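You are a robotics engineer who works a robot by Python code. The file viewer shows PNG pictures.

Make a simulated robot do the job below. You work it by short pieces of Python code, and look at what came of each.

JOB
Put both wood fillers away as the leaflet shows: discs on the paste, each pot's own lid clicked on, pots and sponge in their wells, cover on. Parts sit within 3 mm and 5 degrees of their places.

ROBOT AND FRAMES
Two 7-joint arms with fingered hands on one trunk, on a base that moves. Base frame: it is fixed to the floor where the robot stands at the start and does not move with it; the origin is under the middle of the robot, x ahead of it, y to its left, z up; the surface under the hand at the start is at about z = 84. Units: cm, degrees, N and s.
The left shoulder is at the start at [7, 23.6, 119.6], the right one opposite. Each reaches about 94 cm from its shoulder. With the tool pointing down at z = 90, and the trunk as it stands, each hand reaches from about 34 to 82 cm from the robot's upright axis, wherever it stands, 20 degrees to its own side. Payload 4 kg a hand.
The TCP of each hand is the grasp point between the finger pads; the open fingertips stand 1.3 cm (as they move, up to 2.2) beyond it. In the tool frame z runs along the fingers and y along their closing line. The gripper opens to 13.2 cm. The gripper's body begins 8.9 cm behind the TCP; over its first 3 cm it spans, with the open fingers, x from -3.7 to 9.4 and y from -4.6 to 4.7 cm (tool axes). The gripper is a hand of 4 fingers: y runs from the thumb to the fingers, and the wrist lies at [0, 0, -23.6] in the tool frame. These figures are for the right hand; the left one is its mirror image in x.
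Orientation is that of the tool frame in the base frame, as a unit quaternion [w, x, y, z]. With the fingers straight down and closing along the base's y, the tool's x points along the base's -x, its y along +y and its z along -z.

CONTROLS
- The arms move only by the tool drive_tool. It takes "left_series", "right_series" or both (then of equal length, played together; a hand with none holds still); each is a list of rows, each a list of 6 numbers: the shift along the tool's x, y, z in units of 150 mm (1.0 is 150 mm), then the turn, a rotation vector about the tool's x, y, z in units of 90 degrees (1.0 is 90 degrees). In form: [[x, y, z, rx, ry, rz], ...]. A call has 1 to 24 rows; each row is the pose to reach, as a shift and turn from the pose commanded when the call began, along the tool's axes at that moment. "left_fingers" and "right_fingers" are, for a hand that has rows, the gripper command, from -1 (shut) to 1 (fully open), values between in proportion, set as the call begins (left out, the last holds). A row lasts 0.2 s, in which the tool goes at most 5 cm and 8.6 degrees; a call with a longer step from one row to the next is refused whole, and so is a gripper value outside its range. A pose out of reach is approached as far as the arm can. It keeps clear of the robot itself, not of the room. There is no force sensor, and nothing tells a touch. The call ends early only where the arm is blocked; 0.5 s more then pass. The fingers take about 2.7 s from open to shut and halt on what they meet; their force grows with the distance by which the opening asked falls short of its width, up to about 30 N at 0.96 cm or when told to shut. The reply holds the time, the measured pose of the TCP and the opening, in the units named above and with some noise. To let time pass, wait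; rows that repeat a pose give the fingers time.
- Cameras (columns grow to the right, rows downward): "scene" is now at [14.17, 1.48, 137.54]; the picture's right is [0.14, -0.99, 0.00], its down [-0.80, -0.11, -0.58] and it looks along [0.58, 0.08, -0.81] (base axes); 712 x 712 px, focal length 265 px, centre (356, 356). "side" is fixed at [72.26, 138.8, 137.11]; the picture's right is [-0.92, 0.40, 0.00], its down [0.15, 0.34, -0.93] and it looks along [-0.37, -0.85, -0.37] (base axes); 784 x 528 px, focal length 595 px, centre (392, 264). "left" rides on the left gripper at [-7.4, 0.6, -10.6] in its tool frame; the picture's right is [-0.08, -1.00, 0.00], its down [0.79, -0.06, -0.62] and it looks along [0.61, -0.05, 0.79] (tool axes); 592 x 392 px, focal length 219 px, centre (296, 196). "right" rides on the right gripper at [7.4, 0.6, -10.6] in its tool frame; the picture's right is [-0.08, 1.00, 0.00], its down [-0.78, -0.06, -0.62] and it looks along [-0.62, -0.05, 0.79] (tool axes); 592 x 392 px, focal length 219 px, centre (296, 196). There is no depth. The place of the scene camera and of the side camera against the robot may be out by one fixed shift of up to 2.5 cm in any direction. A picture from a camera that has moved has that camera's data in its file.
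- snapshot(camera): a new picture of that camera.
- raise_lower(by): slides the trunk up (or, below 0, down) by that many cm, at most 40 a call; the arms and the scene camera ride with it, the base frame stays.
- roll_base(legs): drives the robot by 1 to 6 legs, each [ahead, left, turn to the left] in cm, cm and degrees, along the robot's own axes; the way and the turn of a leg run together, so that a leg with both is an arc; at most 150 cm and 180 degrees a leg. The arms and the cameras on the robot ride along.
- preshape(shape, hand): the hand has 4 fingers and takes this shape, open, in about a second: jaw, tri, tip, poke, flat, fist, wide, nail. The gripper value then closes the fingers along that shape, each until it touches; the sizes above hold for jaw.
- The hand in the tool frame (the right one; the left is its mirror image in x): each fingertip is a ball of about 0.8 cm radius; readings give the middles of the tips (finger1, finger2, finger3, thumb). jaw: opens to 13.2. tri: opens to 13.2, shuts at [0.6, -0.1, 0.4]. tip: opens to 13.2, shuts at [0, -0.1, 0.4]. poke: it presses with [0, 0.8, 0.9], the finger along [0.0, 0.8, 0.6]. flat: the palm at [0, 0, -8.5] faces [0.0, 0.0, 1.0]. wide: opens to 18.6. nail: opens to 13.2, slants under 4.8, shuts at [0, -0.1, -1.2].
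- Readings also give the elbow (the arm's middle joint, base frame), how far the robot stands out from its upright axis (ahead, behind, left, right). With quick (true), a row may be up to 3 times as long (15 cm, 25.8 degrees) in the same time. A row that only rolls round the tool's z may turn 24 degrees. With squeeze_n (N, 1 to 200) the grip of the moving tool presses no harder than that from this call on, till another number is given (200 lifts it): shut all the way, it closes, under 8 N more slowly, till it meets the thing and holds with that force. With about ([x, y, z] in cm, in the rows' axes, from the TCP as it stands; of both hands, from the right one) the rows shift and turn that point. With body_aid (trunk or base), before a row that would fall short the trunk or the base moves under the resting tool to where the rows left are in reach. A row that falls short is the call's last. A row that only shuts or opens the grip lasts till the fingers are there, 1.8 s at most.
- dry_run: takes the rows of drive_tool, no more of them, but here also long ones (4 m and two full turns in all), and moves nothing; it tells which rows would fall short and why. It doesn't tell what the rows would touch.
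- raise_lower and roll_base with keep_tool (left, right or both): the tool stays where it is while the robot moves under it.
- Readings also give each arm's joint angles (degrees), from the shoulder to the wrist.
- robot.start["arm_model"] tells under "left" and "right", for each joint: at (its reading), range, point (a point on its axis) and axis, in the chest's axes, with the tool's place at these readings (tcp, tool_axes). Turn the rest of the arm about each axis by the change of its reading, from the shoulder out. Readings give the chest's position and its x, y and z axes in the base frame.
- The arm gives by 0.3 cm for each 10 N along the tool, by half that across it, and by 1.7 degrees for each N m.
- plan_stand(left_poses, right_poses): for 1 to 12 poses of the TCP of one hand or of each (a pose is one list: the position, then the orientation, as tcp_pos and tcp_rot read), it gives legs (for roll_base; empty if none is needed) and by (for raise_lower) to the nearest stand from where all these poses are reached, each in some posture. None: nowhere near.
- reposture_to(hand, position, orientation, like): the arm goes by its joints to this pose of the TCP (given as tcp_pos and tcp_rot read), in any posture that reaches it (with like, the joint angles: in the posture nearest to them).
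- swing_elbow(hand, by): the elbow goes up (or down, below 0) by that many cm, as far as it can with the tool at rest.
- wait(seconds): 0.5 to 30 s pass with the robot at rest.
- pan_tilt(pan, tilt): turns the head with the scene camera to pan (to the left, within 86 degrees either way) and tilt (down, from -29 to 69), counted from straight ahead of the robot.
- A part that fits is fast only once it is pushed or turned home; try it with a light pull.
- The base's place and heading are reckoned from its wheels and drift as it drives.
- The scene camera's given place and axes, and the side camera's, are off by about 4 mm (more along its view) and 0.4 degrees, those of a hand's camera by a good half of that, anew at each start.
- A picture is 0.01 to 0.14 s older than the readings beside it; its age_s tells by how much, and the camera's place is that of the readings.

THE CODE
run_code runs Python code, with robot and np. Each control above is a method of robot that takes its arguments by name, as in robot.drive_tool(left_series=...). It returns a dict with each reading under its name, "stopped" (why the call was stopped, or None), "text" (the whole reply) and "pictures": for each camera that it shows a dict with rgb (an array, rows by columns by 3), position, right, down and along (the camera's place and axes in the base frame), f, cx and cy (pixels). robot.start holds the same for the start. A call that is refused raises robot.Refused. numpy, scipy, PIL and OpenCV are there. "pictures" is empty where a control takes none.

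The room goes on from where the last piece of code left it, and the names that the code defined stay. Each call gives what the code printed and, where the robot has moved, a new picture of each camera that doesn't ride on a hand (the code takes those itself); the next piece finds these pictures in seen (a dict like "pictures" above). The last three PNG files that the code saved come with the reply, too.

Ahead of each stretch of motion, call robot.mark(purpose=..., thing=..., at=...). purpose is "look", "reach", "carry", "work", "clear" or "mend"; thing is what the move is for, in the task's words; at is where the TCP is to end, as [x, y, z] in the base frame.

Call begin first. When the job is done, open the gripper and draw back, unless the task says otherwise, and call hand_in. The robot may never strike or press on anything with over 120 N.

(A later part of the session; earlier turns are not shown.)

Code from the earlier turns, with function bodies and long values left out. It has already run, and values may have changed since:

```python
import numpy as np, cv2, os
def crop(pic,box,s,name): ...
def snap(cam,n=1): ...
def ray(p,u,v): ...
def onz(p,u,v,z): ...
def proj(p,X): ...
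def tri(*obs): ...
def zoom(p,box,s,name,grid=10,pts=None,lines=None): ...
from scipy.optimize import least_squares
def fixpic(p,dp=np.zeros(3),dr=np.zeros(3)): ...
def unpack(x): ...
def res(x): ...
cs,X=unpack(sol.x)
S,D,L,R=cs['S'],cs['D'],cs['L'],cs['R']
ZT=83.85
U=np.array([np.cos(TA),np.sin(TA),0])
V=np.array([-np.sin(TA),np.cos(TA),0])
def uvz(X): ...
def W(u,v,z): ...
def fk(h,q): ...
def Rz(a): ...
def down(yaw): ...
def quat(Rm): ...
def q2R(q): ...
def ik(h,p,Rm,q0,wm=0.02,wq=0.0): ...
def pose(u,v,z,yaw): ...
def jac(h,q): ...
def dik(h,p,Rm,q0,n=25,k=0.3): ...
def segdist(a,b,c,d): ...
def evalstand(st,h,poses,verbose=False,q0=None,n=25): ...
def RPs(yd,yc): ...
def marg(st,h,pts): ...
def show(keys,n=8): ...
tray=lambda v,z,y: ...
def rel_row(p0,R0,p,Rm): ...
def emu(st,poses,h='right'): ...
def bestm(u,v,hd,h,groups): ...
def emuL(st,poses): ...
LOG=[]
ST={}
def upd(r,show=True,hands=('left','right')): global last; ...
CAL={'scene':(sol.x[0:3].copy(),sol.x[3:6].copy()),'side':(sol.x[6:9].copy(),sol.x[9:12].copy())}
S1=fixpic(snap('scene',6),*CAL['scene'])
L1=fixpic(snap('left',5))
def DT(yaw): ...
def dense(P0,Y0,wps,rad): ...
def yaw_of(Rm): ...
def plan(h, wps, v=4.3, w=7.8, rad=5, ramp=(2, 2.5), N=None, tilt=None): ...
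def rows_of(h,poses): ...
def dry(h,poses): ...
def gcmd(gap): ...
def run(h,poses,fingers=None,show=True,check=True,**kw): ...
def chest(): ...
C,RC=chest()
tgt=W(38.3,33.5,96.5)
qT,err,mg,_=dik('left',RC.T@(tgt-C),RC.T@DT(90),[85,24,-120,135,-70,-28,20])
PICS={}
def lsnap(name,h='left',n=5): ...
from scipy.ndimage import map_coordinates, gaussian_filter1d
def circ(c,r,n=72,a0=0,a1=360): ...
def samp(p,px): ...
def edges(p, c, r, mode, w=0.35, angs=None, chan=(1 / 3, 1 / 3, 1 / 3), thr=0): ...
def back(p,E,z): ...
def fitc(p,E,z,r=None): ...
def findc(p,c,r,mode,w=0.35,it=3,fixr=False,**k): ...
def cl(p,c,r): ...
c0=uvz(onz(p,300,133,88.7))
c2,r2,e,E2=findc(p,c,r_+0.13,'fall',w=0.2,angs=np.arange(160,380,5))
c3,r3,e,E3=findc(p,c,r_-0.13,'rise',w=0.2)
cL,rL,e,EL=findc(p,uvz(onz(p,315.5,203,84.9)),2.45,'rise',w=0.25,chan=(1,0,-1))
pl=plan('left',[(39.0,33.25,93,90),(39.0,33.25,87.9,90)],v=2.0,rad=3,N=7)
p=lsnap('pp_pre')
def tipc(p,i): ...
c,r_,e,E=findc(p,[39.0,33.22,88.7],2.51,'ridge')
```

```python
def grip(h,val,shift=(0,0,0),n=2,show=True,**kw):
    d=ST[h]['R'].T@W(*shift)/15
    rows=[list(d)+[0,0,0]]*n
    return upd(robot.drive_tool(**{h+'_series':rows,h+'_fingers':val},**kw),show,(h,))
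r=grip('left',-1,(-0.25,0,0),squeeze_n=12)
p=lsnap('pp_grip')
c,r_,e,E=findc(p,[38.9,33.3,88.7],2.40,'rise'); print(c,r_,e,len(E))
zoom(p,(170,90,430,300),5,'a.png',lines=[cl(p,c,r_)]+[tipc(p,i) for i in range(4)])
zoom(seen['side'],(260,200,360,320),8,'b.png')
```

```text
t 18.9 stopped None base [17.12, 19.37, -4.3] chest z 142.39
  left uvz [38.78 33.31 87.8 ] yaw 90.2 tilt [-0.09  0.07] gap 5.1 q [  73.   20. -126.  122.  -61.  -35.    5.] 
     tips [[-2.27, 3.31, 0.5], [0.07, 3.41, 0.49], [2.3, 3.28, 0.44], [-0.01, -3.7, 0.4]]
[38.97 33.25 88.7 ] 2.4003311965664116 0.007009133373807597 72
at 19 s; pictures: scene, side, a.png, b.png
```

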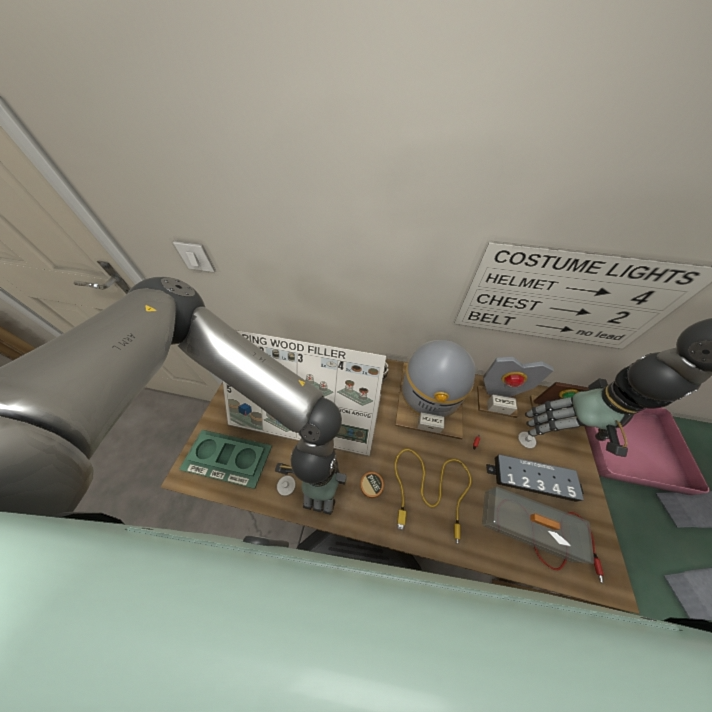

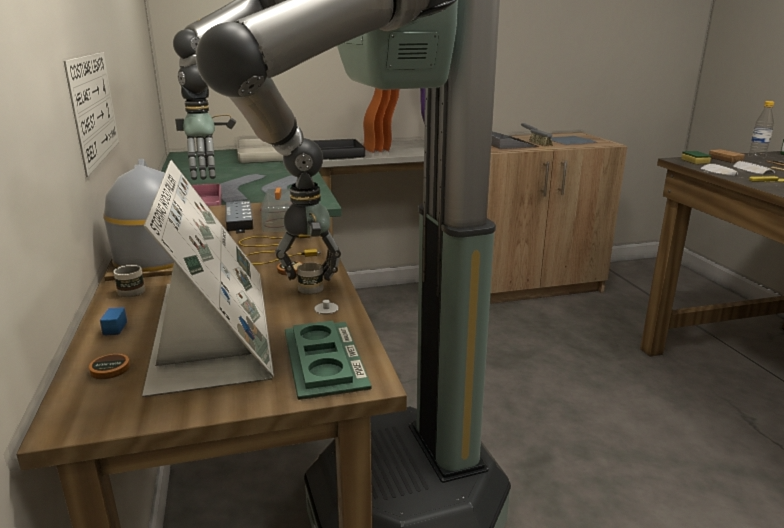

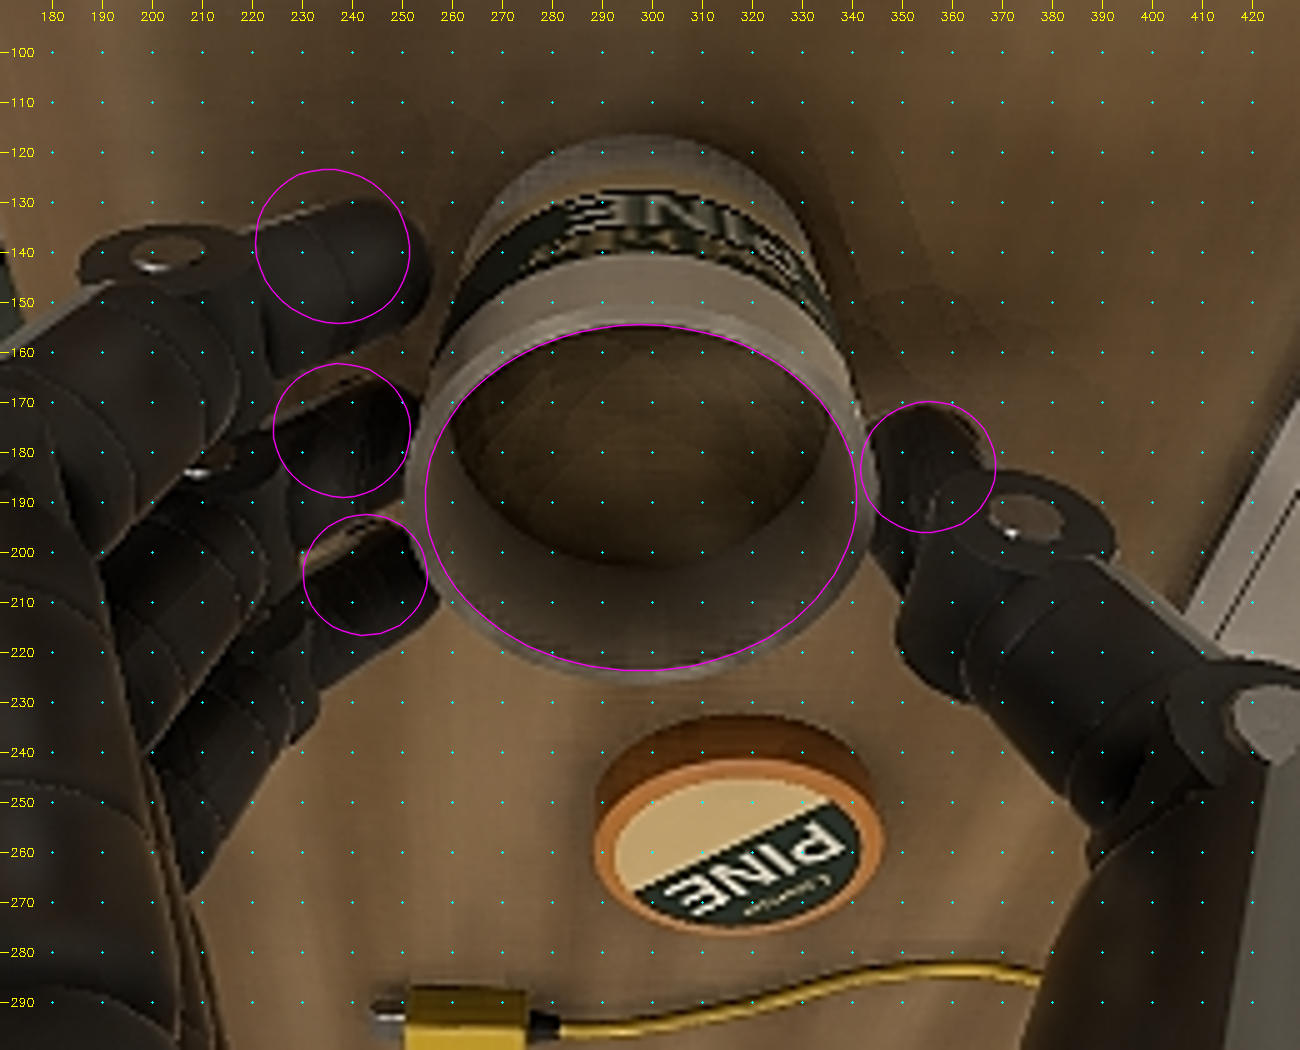

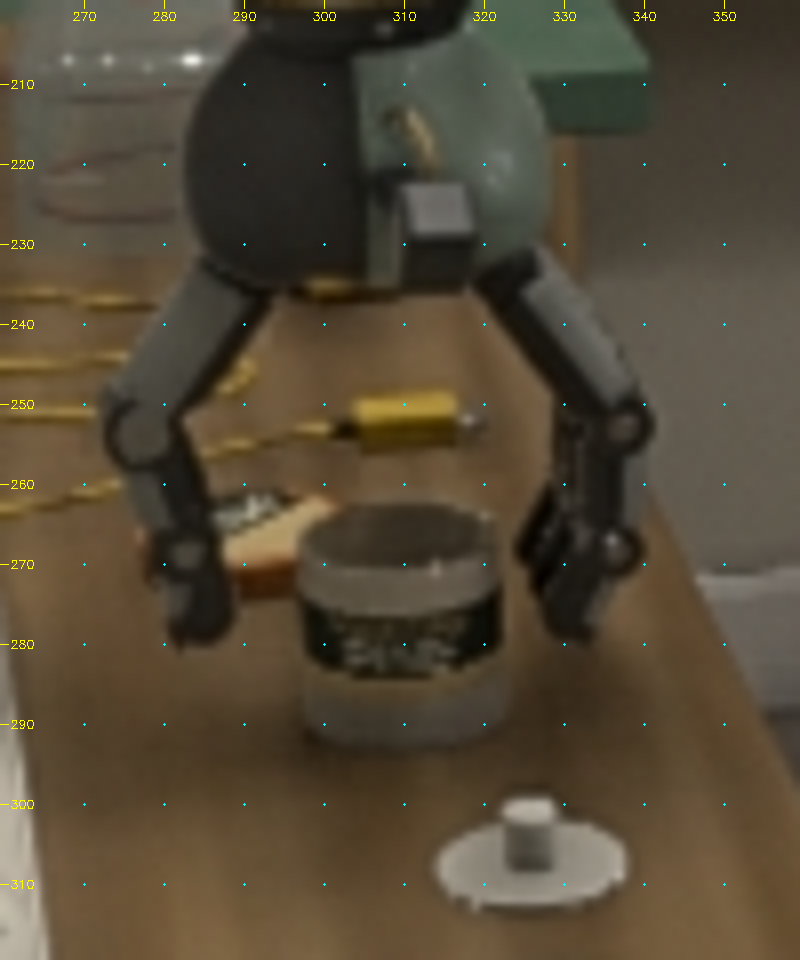

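```python
def tcp_from_cam(p):
    # TCP pose from the (averaged) camera pose
    return p['position']-p['R']@np.array([-7.4 if p['hand']=='left' else 7.4,0.6,-10.6])
print(uvz(tcp_from_cam(PICS['pp_grip'])),uvz(tcp_from_cam(PICS['pp_pre'])),uvz(tcp_from_cam(PICS['pp_hover'])))
for nm,pic,uv in [('pine',L1,(291.7,108.7)),('wal',L1,(331.7,114.8)),('pine',S1,(206.7,449.2)),('wal',S1,(246.2,458.8)),('pine',D,(325.3,366)),('wal',D,(315,331.7))]: print(nm,uvz(onz(pic,*uv,85.7)))
robot.mark(purpose='carry',thing='pine pot',at=list(W(41.0,67.6,88.3)))
pl=plan('left',[(38.8,33.3,94,90),(41.0,63.3,94,90)],rad=5,v=4)
r=run('left',pl)
p=lsnap('pp_well')
zoom(p,(170,0,430,240),4.6,'a.png')
```

```text
[38.89 33.28 87.83] [39.16 33.41 87.79] [38.56 33.42 96.63]
pine [40.81 67.82 85.7 ]
wal [40.85 56.28 85.7 ]
pine [40.22 67.88 85.7 ]
wal [40.18 56.26 85.7 ]
pine [40.4  67.37 85.7 ]
wal [40.43 55.91 85.7 ]
t 22.4 stopped None base [17.12, 19.37, -4.3] chest z 142.54
  left uvz [40.88 63.19 94.14] yaw 90.2 tilt [-0.07 -0.09] gap 0.0 q [  83.   83. -120.  125.  -58.  -21.  -58.] 
     tips [[-2.31, 0.48, 0.49], [0.01, 0.72, 0.63], [2.26, 0.33, 0.53], [0.02, -1.05, 0.45]]
at 22 s; pictures: scene, side, a.png
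```

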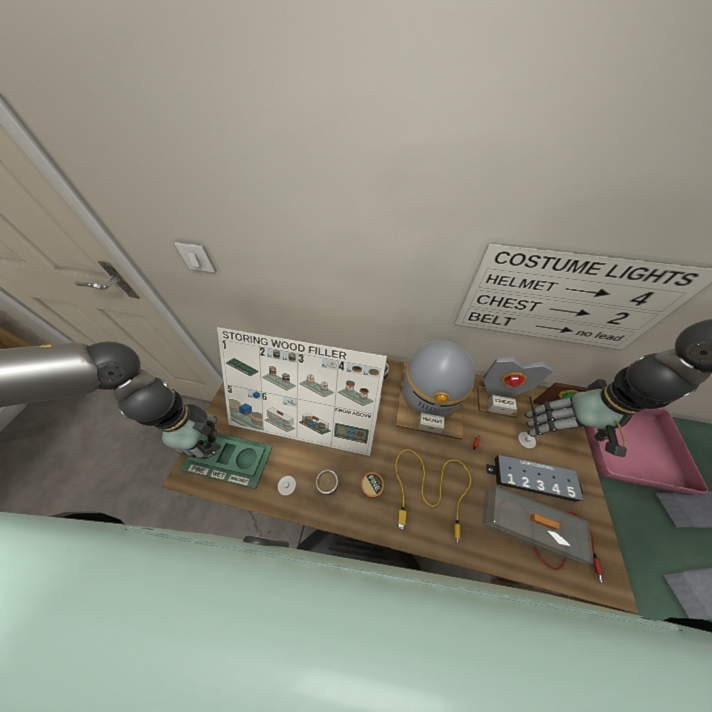

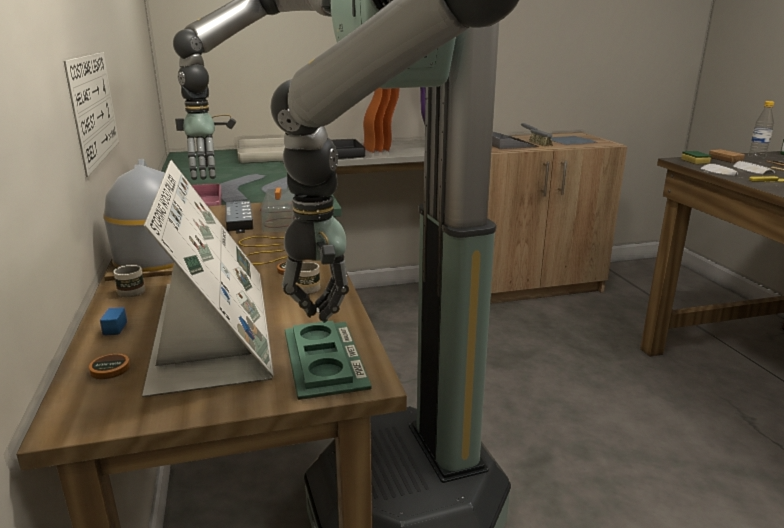

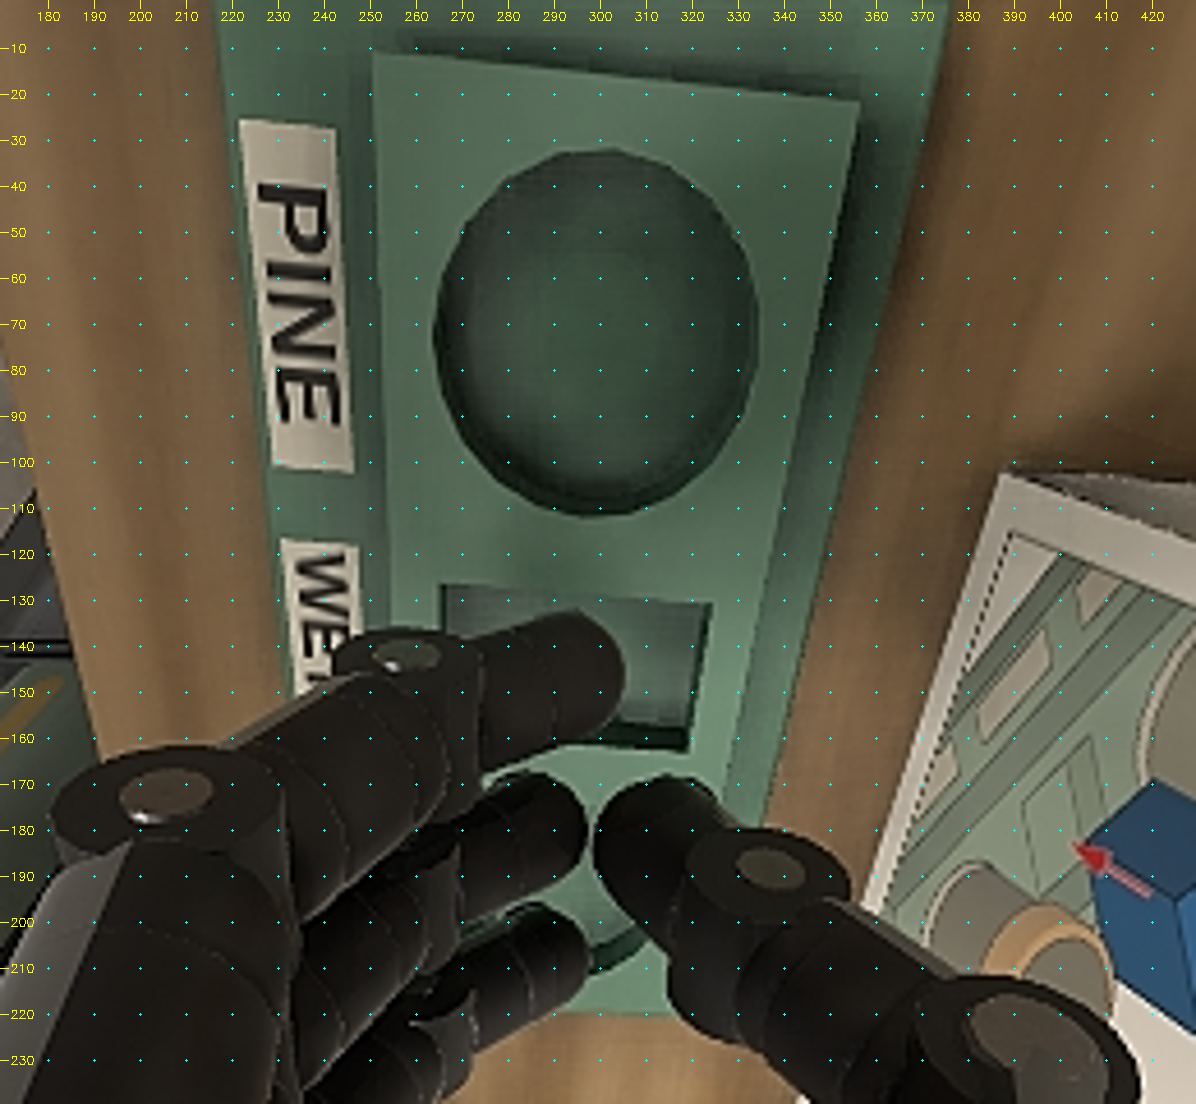

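```python
S2=fixpic(snap('scene',6),*CAL['scene']); D2=fixpic(snap('side',6),*CAL['side'])
for pic in (S1,S2):
    a=findc(pic,[38.3,33.3,88.7],2.5,'ridge',w=0.9,it=4); b=findc(pic,[36.5,43.6,84],2.2,'fall',w=0.6); print(a[:3],b[:3])
print(LOG[-2]['text']); print(LOG[-1]['text'])
p=PICS['pp_well']
c0=uvz(onz(p,299.5,72,85.7)); cw,rw,e,E=findc(p,c0,2.9,'rise',w=0.4); print('well',cw,rw,e)
for uv in [(250.7,11),(356.5,21.7),(265.5,126.5),(324.7,130.7),(319.3,163)]: print(uvz(onz(p,*uv,85.7)))
zoom(S2,(270,455,400,515),10,'a.png')
zoom(D2,(260,230,370,340),9,'b.png')
zoom(p,(0,0,592,392),2.3,'c.png',grid=20)
```

```text
(array([38.24, 33.43, 88.7 ]), np.float64(2.4998562885772384), np.float64(0.03260067067752126)) (array([36.48, 43.67, 84.  ]), np.float64(2.3190183848079156), np.float64(0.0071460187108367546))
(array([38.87, 33.18, 88.7 ]), np.float64(2.509579234106815), np.float64(0.03243715447864304)) (array([36.47, 43.7 , 84.  ]), np.float64(2.3169454580650433), np.float64(0.00669753449972621))
t: 18.9
left_tcp_pos: [43.33, 27.14, 87.8]
left_tcp_rot: [0.0, -0.654, 0.757, 0.001]
left_finger_gap: 5.1
left_shape: jaw
left_fingertips: [[-2.27, 3.31, 0.5], [0.07, 3.41, 0.49], [2.3, 3.28, 0.44], [-0.01, -3.7, 0.4]]
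left_joint angles: [73.0, 19.7, -125.7, 122.1, -61.3, -34.9, 4.6]
left_elbow: [57.94, 49.24, 130.73]
right_tcp_pos: [56.6, -28.02, 98.98]
right_tcp_rot: [0.002, 0.075, 0.997, 0.002]
right_finger_gap: 13.19
right_shape: jaw
right_fingertips: [[2.3, 7.44, 0.46], [0.02, 7.41, 0.47], [-2.31, 7.38, 0.48], [0.01, -7.46, 0.38]]
right_joint angles: [98.7, 72.6, -123.1, 105.7, -64.9, -4.0, 35.8]
right_elbow: [32.54, -38.24, 142.7]
left joints allow a turn about the tool's z of: [180.0, -170.0]
trunk travel left (down, up): [-90.4, 3.6]
robot x, y, heading: [17.12, 19.37, -4.3]
stands out: [48.8, 28.8, 40.1, 63.6]
chest position: [17.41, 18.95, 142.39]
chest axes: [[0.9972, -0.0751, -0.0029], [0.0751, 0.9972, 0.0014], [0.0028, -0.0016, 1.0]]
head pan, tilt: [8.0, 54.1]
t: 22.4
left_tcp_pos: [49.87, 56.37, 94.14]
left_tcp_rot: [-0.001, -0.654, 0.757, 0.0]
left_finger_gap: 0.0
left_shape: jaw
left_fingertips: [[-2.31, 0.48, 0.49], [0.01, 0.72, 0.63], [2.26, 0.33, 0.53], [0.02, -1.05, 0.45]]
left_joint angles: [82.6, 83.3, -120.3, 124.7, -58.1, -21.2, -58.4]
left_elbow: [34.72, 75.75, 140.15]
right_tcp_pos: [56.62, -28.05, 99.15]
right_tcp_rot: [0.002, 0.075, 0.997, 0.002]
right_finger_gap: 13.19
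right_shape: jaw
right_fingertips: [[2.3, 7.44, 0.46], [0.02, 7.41, 0.47], [-2.31, 7.38, 0.48], [0.01, -7.46, 0.38]]
right_joint angles: [98.3, 72.3, -123.2, 105.4, -64.5, -4.0, 35.6]
right_elbow: [32.79, -38.37, 142.73]
left joints allow a turn about the tool's z of: [110.0, -230.0]
trunk travel left (down, up): [-90.4, 3.6]
robot x, y, heading: [17.12, 19.37, -4.3]
stands out: [48.8, 28.8, 65.1, 63.4]
chest position: [17.29, 19.2, 142.54]
chest axes: [[0.9972, -0.0751, -0.0024], [0.0751, 0.9972, 0.0001], [0.0024, -0.0002, 1.0]]
head pan, tilt: [8.0, 54.1]
well [41.01 67.56 85.7 ] 2.7377280080643844 0.010260887475830094
[37.41 71.14 85.7 ]
[44.61 71.18 85.7 ]
[38.4  63.32 85.7 ]
[43.72 63.38 85.7 ]
[43.73 60.06 85.7 ]
at 22 s; pictures: a.png, b.png, c.png
```

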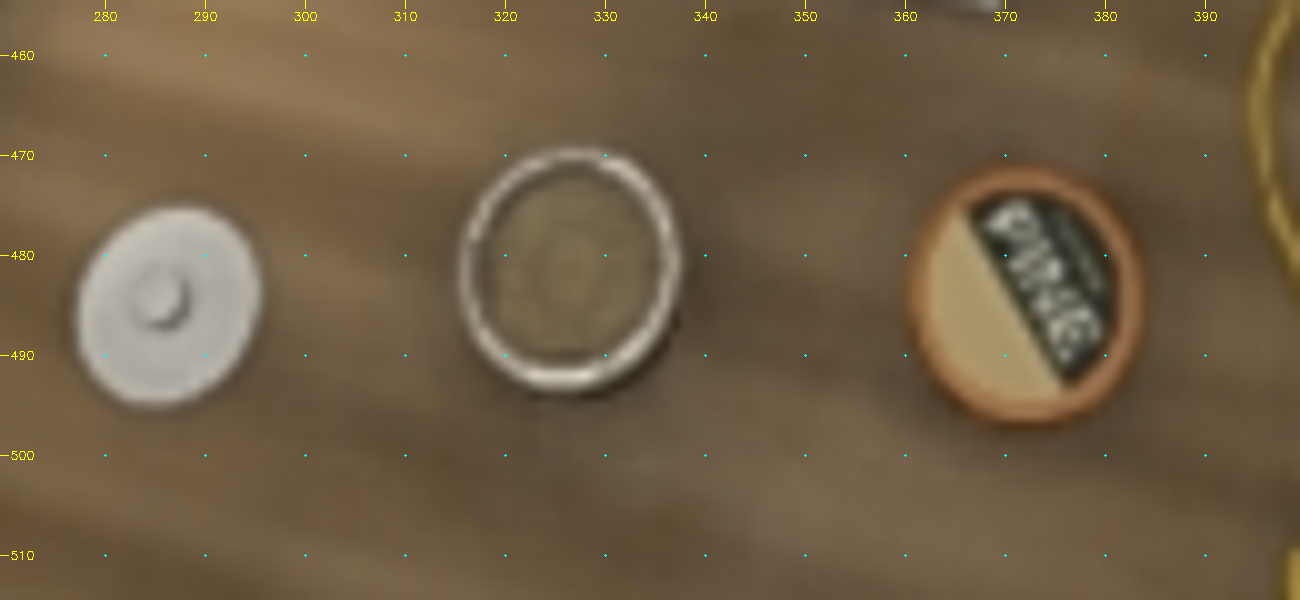

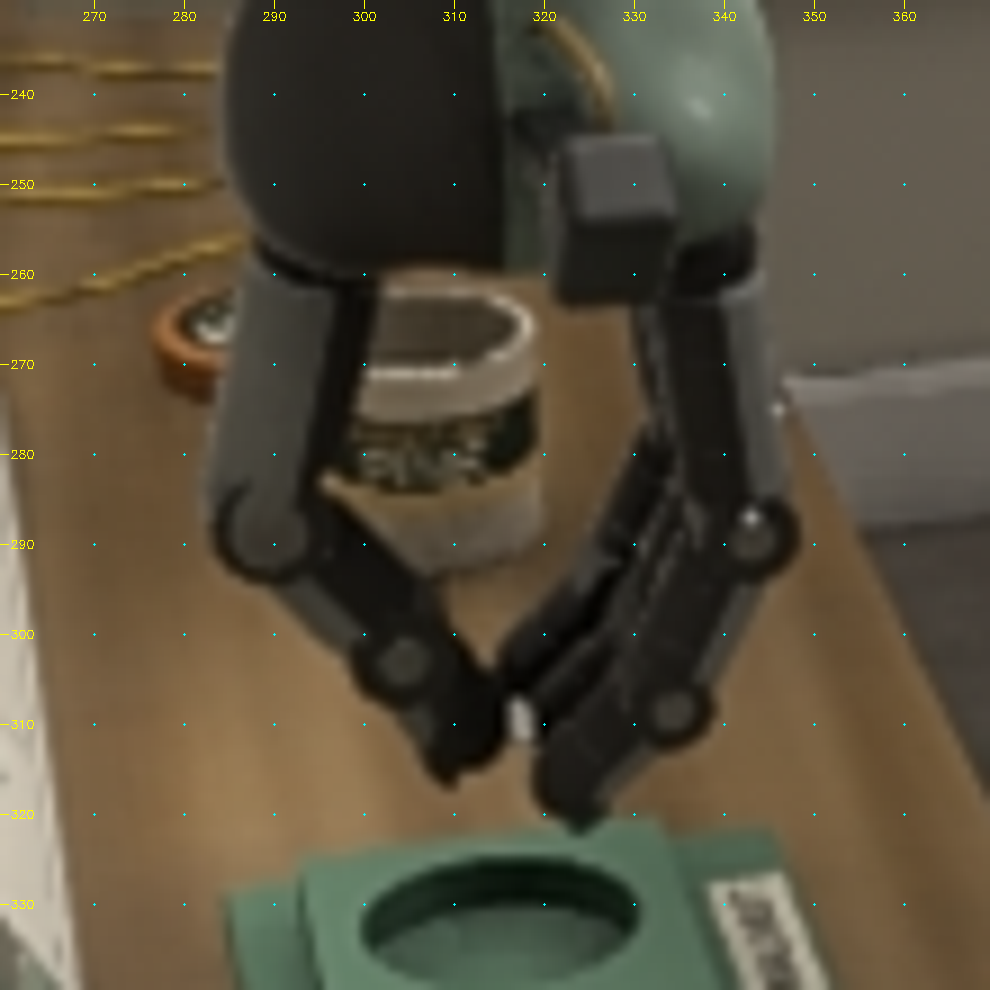

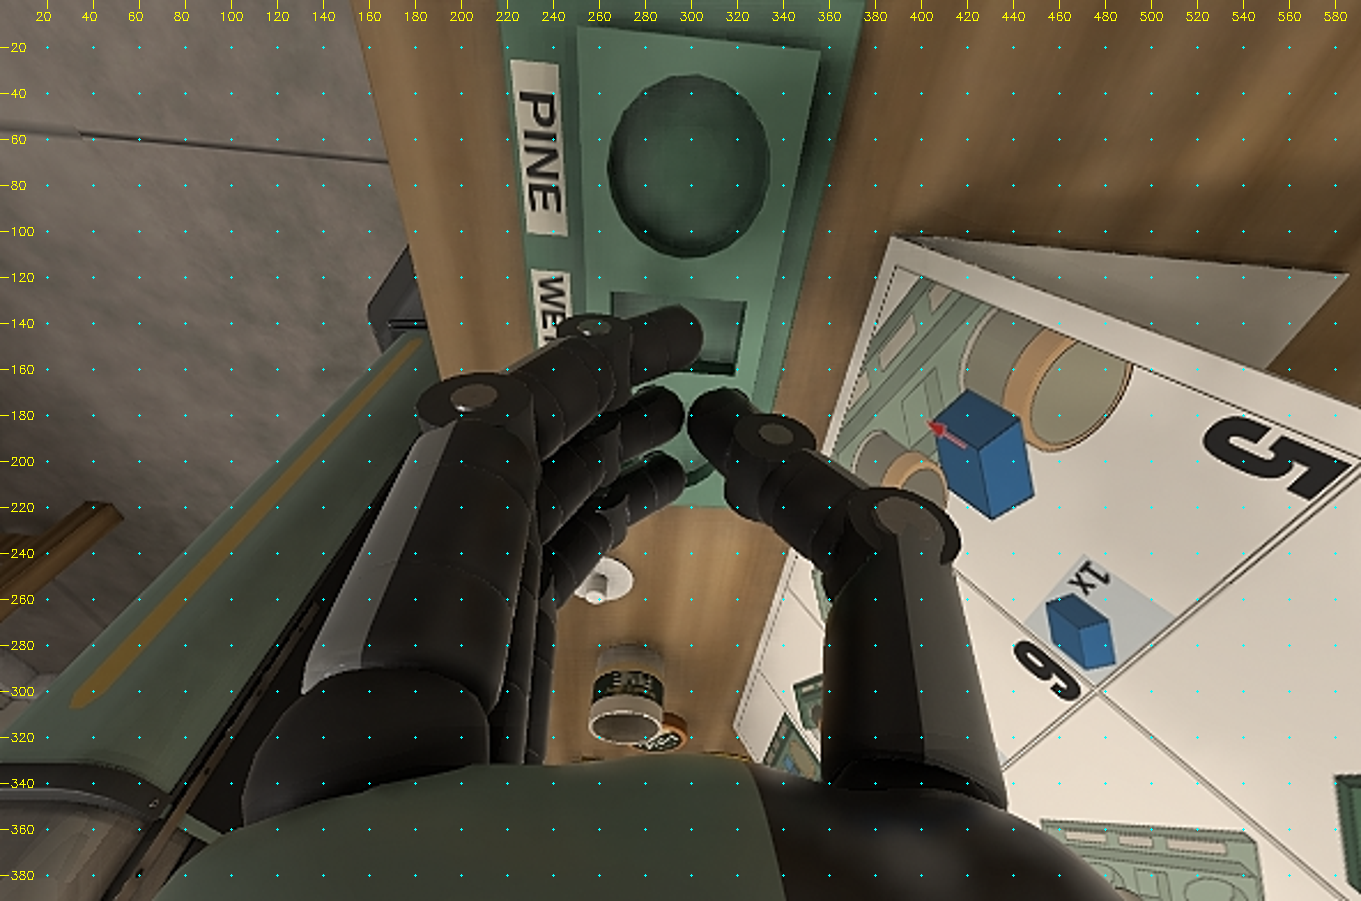

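```python
p=PICS['pp_well']; print(findc(p,[39.6,33,88.7],2.5,'ridge',w=0.5)[:3])
robot.mark(purpose='mend',thing='pine pot',at=list(W(39.4,33.0,87.2)))
pl=plan('left',[(39.4,33.0,94,90),(39.4,33.0,87.2,90)],rad=4,v=4,ramp=(2,4))
r=run('left',pl,fingers=gcmd(7.2))
p=lsnap('pp_pre2')
c,r_,e,E=findc(p,[39.6,33.0,88.7],2.40,'rise',w=0.45); print(c,r_,e,len(E), uvz(tcp_from_cam(p)))
zoom(p,(170,90,430,300),5,'a.png',lines=[cl(p,c,r_)]+[tipc(p,i) for i in range(4)])
ps=np.array([robot.snapshot(camera='left')['pictures']['left']['position'] for i in range(8)]); print(ps.std(0),ps[:3])
```

```text
(array([39.71, 32.59, 88.7 ]), np.float64(2.5359784170800297), np.float64(0.02657986097158549))
t 25.6 stopped None base [17.12, 19.37, -4.3] chest z 142.2
  left uvz [39.33 33.21 87.02] yaw 89.8 tilt [0.14 0.34] gap 7.07 q [  68.   22. -120.  120.  -66.  -37.    1.] 
     tips [[-2.24, 4.42, 0.49], [-0.04, 4.5, 0.49], [2.37, 4.4, 0.49], [0.01, -4.52, 0.32]]
[39.66 32.88 88.7 ] 2.402576912047506 0.006005922733394398 72 [39.56 33.25 87.1 ]
[0. 0. 0.] [[44.59 34.31 97.74]
 [44.59 34.31 97.74]
 [44.59 34.31 97.74]]
at 26 s; pictures: scene, side, a.png
```

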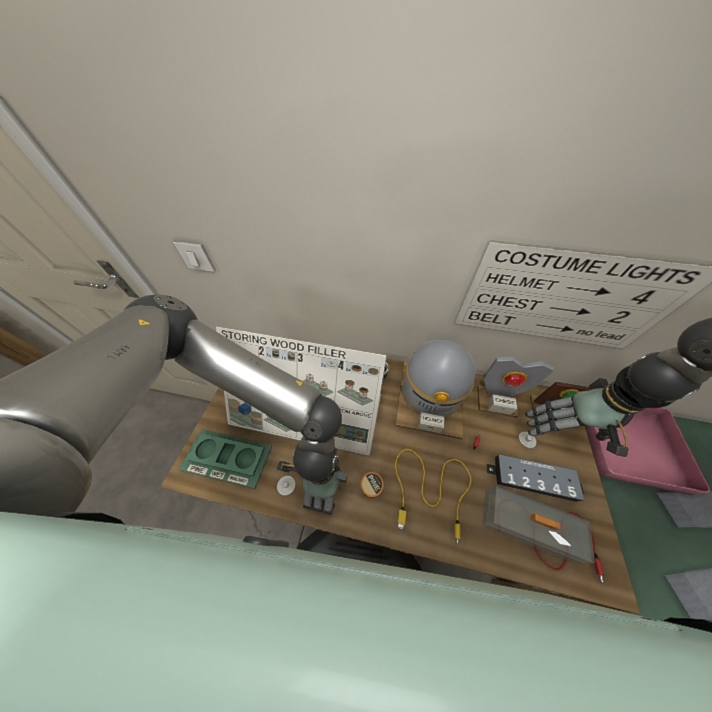

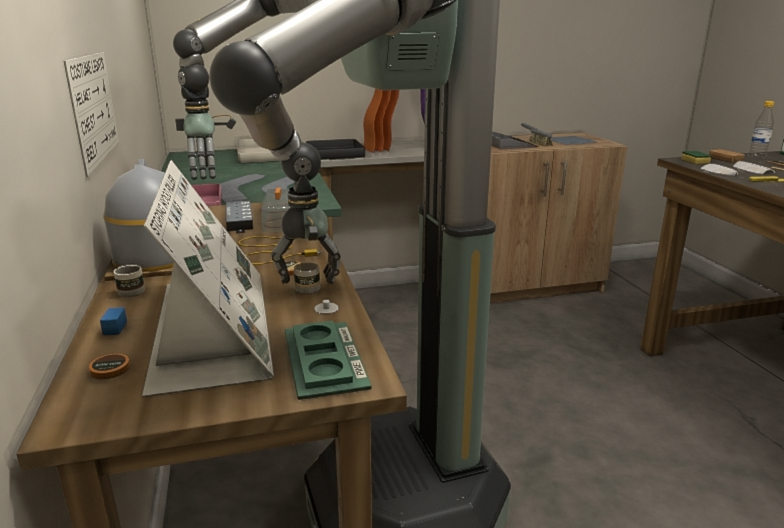

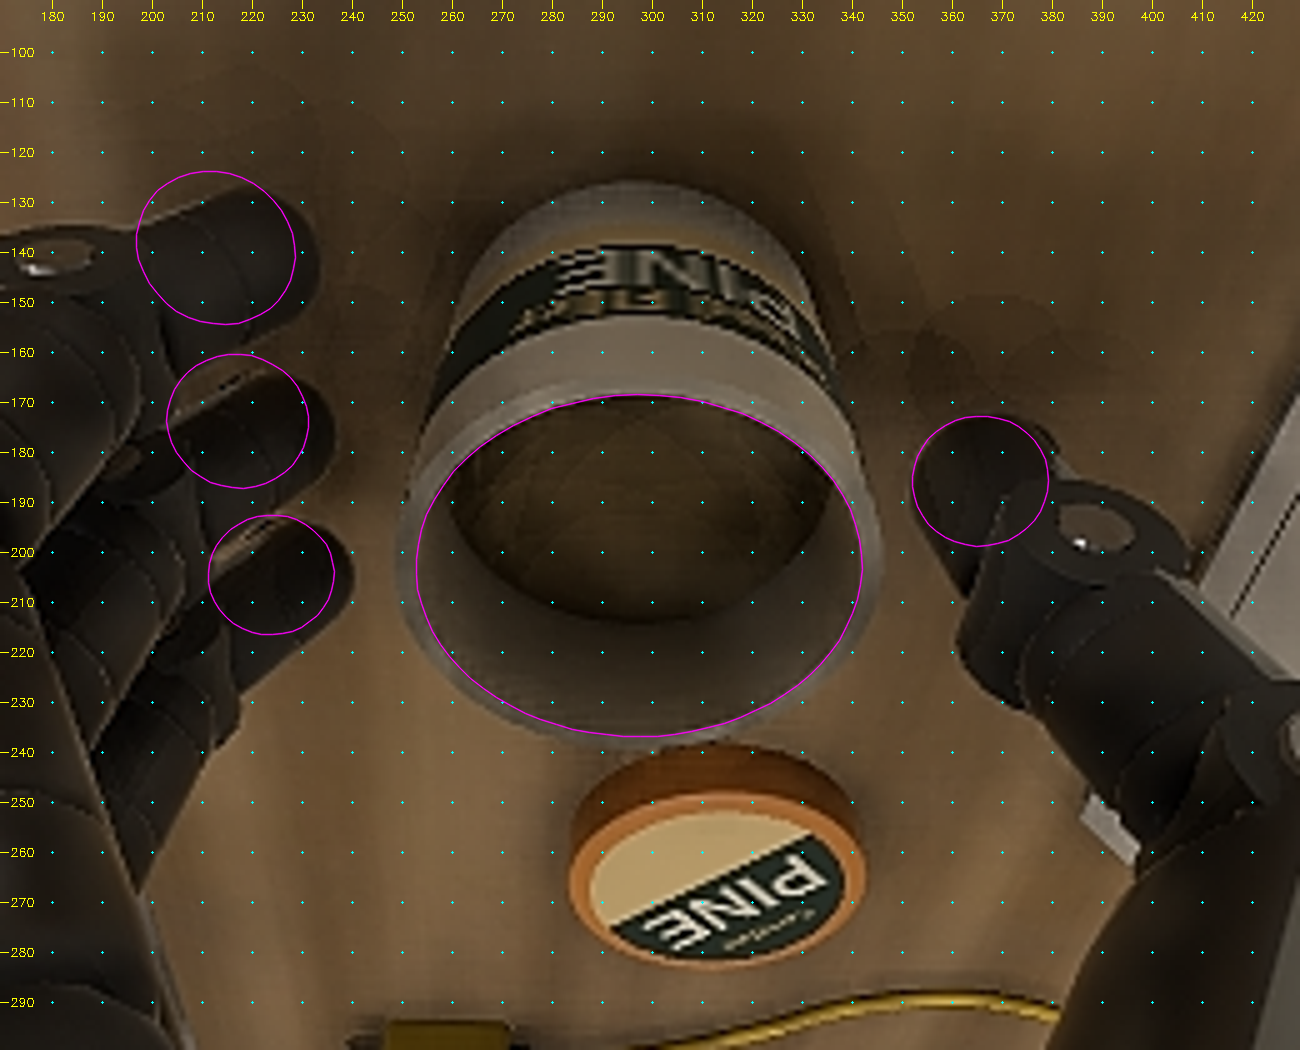

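```python
r=grip('left',-1,(0,-0.35,0),n=7,squeeze_n=20)
p=lsnap('pp_grip2',n=2)
c,r_,e,E=findc(p,[39.6,32.9,88.7],2.40,'rise',w=0.45); print(c,r_,e,len(E), uvz(tcp_from_cam(p)))
zoom(p,(170,90,430,300),4,'a.png',lines=[cl(p,c,r_)]+[tipc(p,i) for i in range(4)])
robot.mark(purpose='carry',thing='pine pot',at=list(W(40.8,67.6,87.6)))
s=uvz(ST['left']['p'])
r=run('left',plan('left',[(s[0],s[1],s[2]+1.5,90)],v=0.6,ramp=(1,1)),check=False)
p=lsnap('pp_lift',n=2)
dz=uvz(tcp_from_cam(p))[2]-uvz(tcp_from_cam(PICS['pp_grip2']))[2]
c,r_,e,E=findc(p,[c[0],c[1],88.7+dz],2.40,'rise',w=0.45); print(c,r_,e,len(E), uvz(tcp_from_cam(p)))
zoom(p,(170,90,430,300),4,'b.png',lines=[cl(p,c,r_)]+[tipc(p,i) for i in range(4)])
```

```text
t 27.5 stopped None base [17.12, 19.37, -4.3] chest z 142.2
  left uvz [39.31 33.02 86.95] yaw 89.7 tilt [0.05 0.41] gap 4.4 q [  68.   22. -120.  120.  -66.  -37.    1.] 
     tips [[-2.27, 2.57, 0.7], [0.02, 3.22, 0.62], [2.29, 2.15, 0.51], [-0.04, -3.61, 0.35]]
[39.47 32.98 88.7 ] 2.4079919424230813 0.007807507537918035 72 [39.3  33.05 87.05]
t 28.8 stopped None base [17.12, 19.37, -4.3] chest z 142.2
  left uvz [39.34 32.82 88.51] yaw 90.4 tilt [ 0.25 -0.06] gap 3.99 q [  69.   22. -119.  122.  -68.  -36.    4.] 
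     tips [[-2.36, 2.48, 0.53], [0.02, 3.07, 0.42], [2.38, 1.35, 0.35], [0.02, -3.2, 0.28]]
[39.55 33.14 90.09] 2.412712902731788 0.024722698370785334 72 [39.56 32.91 88.44]
at 29 s; pictures: scene, side, a.png, b.png
```

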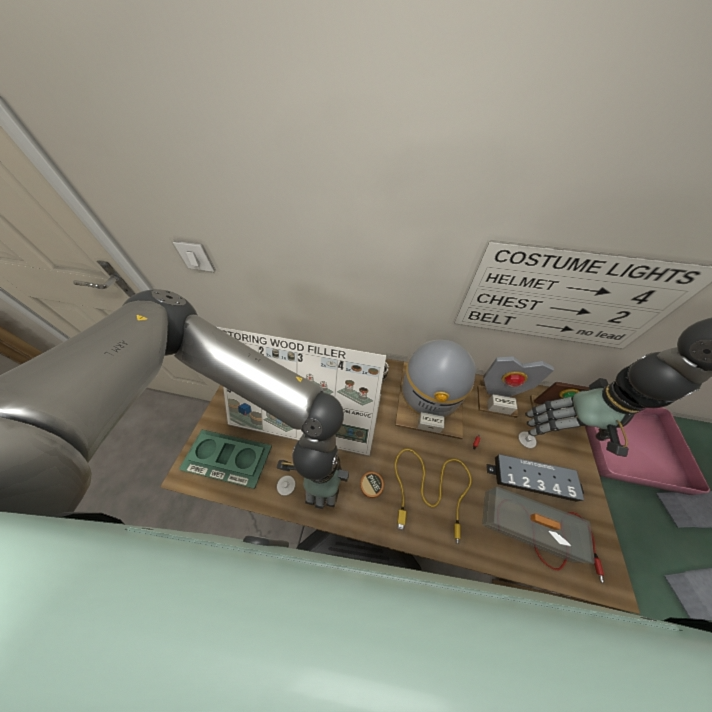

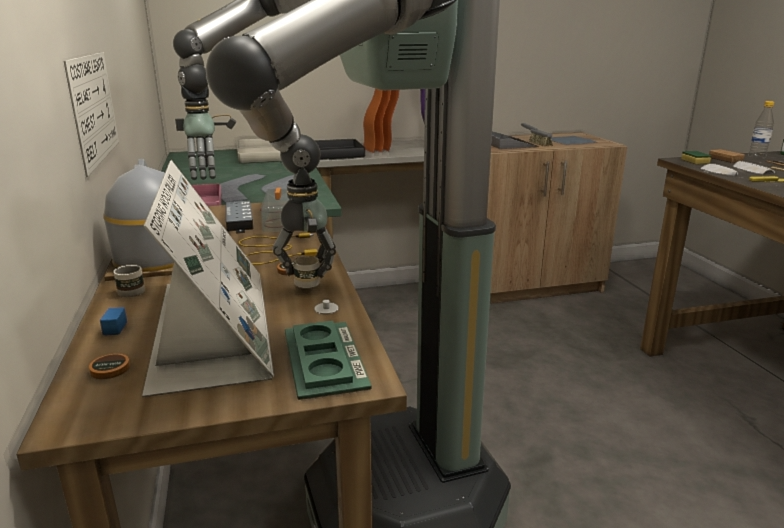

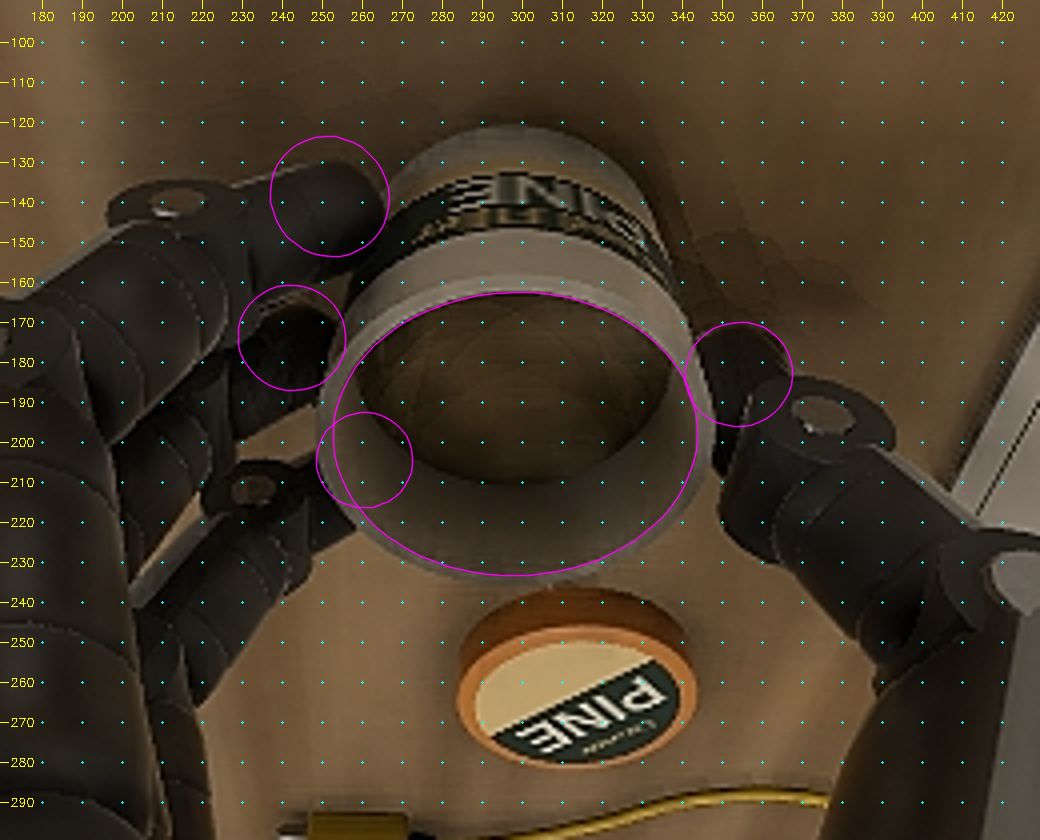

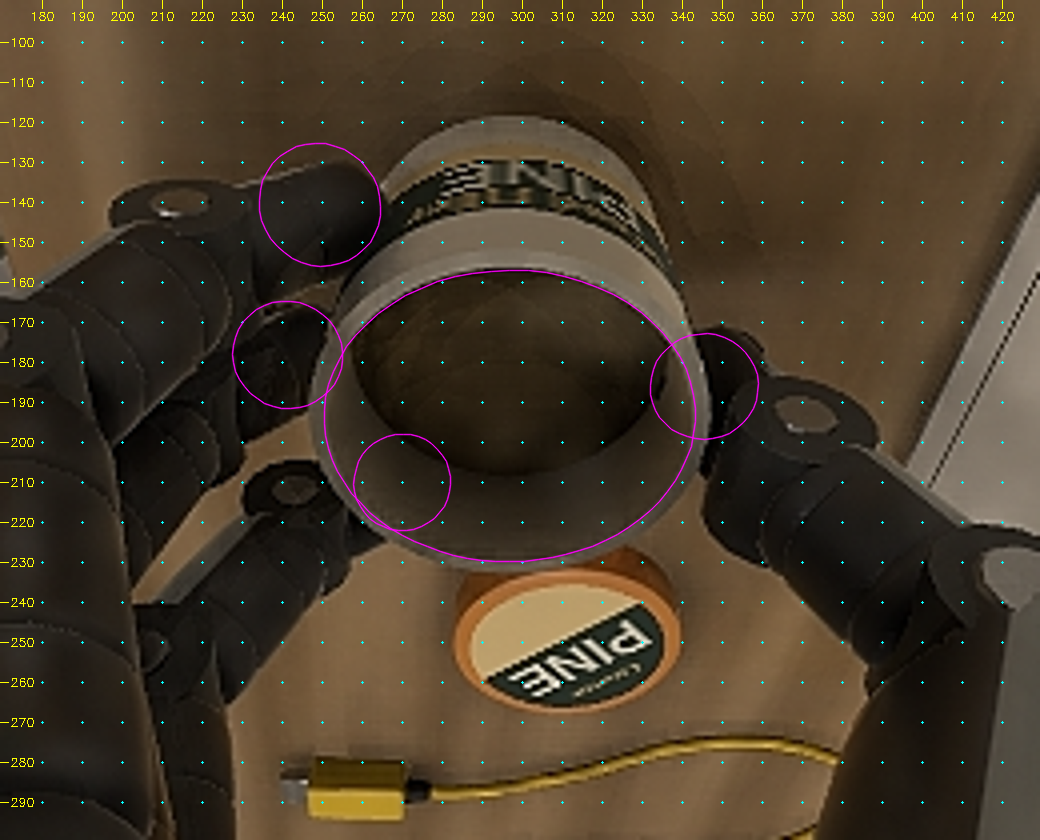

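```python
def axes_of(t):  # tilt t=(tu,tv) rad: axis leans toward +u,+v
    n=np.array([0,0,1.])+t[0]*U+t[1]*V; n/=np.linalg.norm(n)
    a=U-n*(U@n); a/=np.linalg.norm(a); return a,np.cross(n,a),n
def ring_pts(x,r,h,angs):
    a,b,n=axes_of(x[3:5]); an=np.radians(np.asarray(angs,float))
    return W(*x[:3])+n*h+r*(np.cos(an)[:,None]*a+np.sin(an)[:,None]*b)
def ring_edges(p,x,r,h,angs,mode,wpx=4,chan=(1/3,1/3,1/3),thr=1.0):
    angs=np.asarray(angs,float)
    q=proj(p,ring_pts(x,r,h,angs)); t=proj(p,ring_pts(x,r,h,angs+0.5))-q; t/=np.linalg.norm(t,axis=1)[:,None]
    nrm=np.c_[t[:,1],-t[:,0]]; cq=proj(p,ring_pts(x,0,h,[0]))[0]; nrm*=np.sign(((q-cq)*nrm).sum(1))[:,None]
    s=np.linspace(-wpx,wpx,41); px=q[:,None]+nrm[:,None]*s[None,:,None]
    col=(samp(p,px)+samp(p,px+t[:,None]*0.8)+samp(p,px-t[:,None]*0.8))/3; st=s[1]-s[0]; sg=0.6/st
    if mode=='any': sc=np.linalg.norm(gaussian_filter1d(col,sg,axis=1,order=1),axis=2)/st
    else: sc=gaussian_filter1d(col@np.array(chan),sg,axis=1,order=1)*(-1 if mode=='fall' else 1)/st
    E=[];H,Wd=p['rgb'].shape[:2]
    for i in range(len(angs)):
        j=sc[i].argmax()
        if j<2 or j>38 or sc[i,j]<thr: continue
        d=0.5*(sc[i,j-1]-sc[i,j+1])/(sc[i,j-1]-2*sc[i,j]+sc[i,j+1]-1e-9)
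        e=q[i]+nrm[i]*(s[j]+d*st)
        if 1<e[0]<Wd-2 and 1<e[1]<H-2: E.append(np.r_[angs[i],e,nrm[i]])
    return np.array(E).reshape(-1,5)
def ring_res(p,x,r,h,E): return ((proj(p,ring_pts(x,r,h,E[:,0]))-E[:,1:3])*E[:,3:5]).sum(1)
def fit_rings(p,x0,rings,free=(0,1,2,3,4),freeh=(),freer=(),wpx=(6,3,2.5),name=None,box=(200,90,400,260),s=6,prior=None):
    x=np.array(x0,float); rings=[dict(g) for g in rings]; free=list(free); freeh=list(freeh); freer=list(freer)
    for w in wpx:
        Es=[ring_edges(p,x,g['r'],g['h'],g['a'],g['m'],min(w,g.get('w',9)),g.get('chan',(1/3,1/3,1/3))) for g in rings]
        def un(z):
            xx=x.copy(); xx[free]=z[:len(free)]; hs=[g['h'] for g in rings]; rs=[g['r'] for g in rings]
            for k,i in enumerate(freeh): hs[i]=z[len(free)+k]
            for k,i in enumerate(freer): rs[i]=z[len(free)+len(freeh)+k]
            return xx,rs,hs
        def f(z):
            xx,rs,hs=un(z); o=np.concatenate([ring_res(p,xx,r,h,E) for r,h,E in zip(rs,hs,Es) if len(E)])
            return o if prior is None else np.r_[o,prior(xx)]
        so=least_squares(f,np.r_[x[free],[rings[i]['h'] for i in freeh],[rings[i]['r'] for i in freer]],loss='cauchy',f_scale=0.4)
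        x,rs,hs=un(so.x)
        for g,r,h in zip(rings,rs,hs): g['r']=r; g['h']=h
    print('pos',x[:3],'tilt deg',np.degrees(x[3:5]),'med res',[(len(E),round(float(np.median(np.abs(ring_res(p,x,g['r'],g['h'],E)))),2)) for g,E in zip(rings,Es) if len(E)],[('h',i,round(rings[i]['h'],2)) for i in freeh],[('r',i,round(rings[i]['r'],3)) for i in freer])
    if name: zoom(p,box,s,name,lines=[proj(p,ring_pts(x,g['r'],g['h'],g['a'])) for g in rings])
    return x,rings
A=lambda a,b,s=4:np.arange(a,b+.1,s)
POT=[dict(r=2.40,h=0,a=A(0,360),m='rise'),dict(r=2.62,h=-4.85,a=A(45,135),m='fall'),dict(r=2.63,h=-1.2,a=A(35,145),m='fall'),dict(r=2.40,h=-2.0,a=A(215,325),m='fall',chan=(1,0.3,-1.3))]
for nm,x0 in [('pp_pre',[38.95,33.3,88.7,0,0]),('pp_pre2',[39.66,32.88,88.7,0,0])]:
    x,POTc=fit_rings(PICS[nm],x0,POT,free=(0,1),freeh=(1,2,3),freer=(0,),name='a.png')
POT=POTc
for nm,x0 in [('pp_pre2',[39.66,32.88,88.7,0,0]),('pp_grip2',[39.47,32.98,88.7,0,0]),('pp_lift',[39.55,33.14,90.1,0,0])]:
    x,_=fit_rings(PICS[nm],x0,POT,name='b.png')
```

```text
pos [38.93 33.32 88.7 ] tilt deg [0. 0.] med res [(91, 0.06), (23, 0.08), (28, 0.08), (28, 1.11)] [('h', 1, np.float64(-4.98)), ('h', 2, np.float64(-1.21)), ('h', 3, np.float64(-2.23))] [('r', 0, np.float64(2.402))]
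pos [39.66 32.88 88.7 ] tilt deg [0. 0.] med res [(91, 0.08), (23, 0.06), (28, 0.12), (28, 0.89)] [('h', 1, np.float64(-5.03)), ('h', 2, np.float64(-1.2)), ('h', 3, np.float64(-2.25))] [('r', 0, np.float64(2.402))]
pos [39.65 32.88 88.7 ] tilt deg [-0.19 -0.  ] med res [(91, 0.08), (23, 0.11), (28, 0.12), (28, 0.83)] [] []
pos [39.47 33.   88.72] tilt deg [-0.12  0.15] med res [(91, 0.07), (23, 0.07), (28, 0.08), (28, 0.74)] [] []
pos [39.56 33.08 89.98] tilt deg [-0.97  1.88] med res [(91, 0.09), (23, 0.07), (28, 0.11), (27, 0.98)] [] []
at 29 s; pictures: a.png, b.png
```

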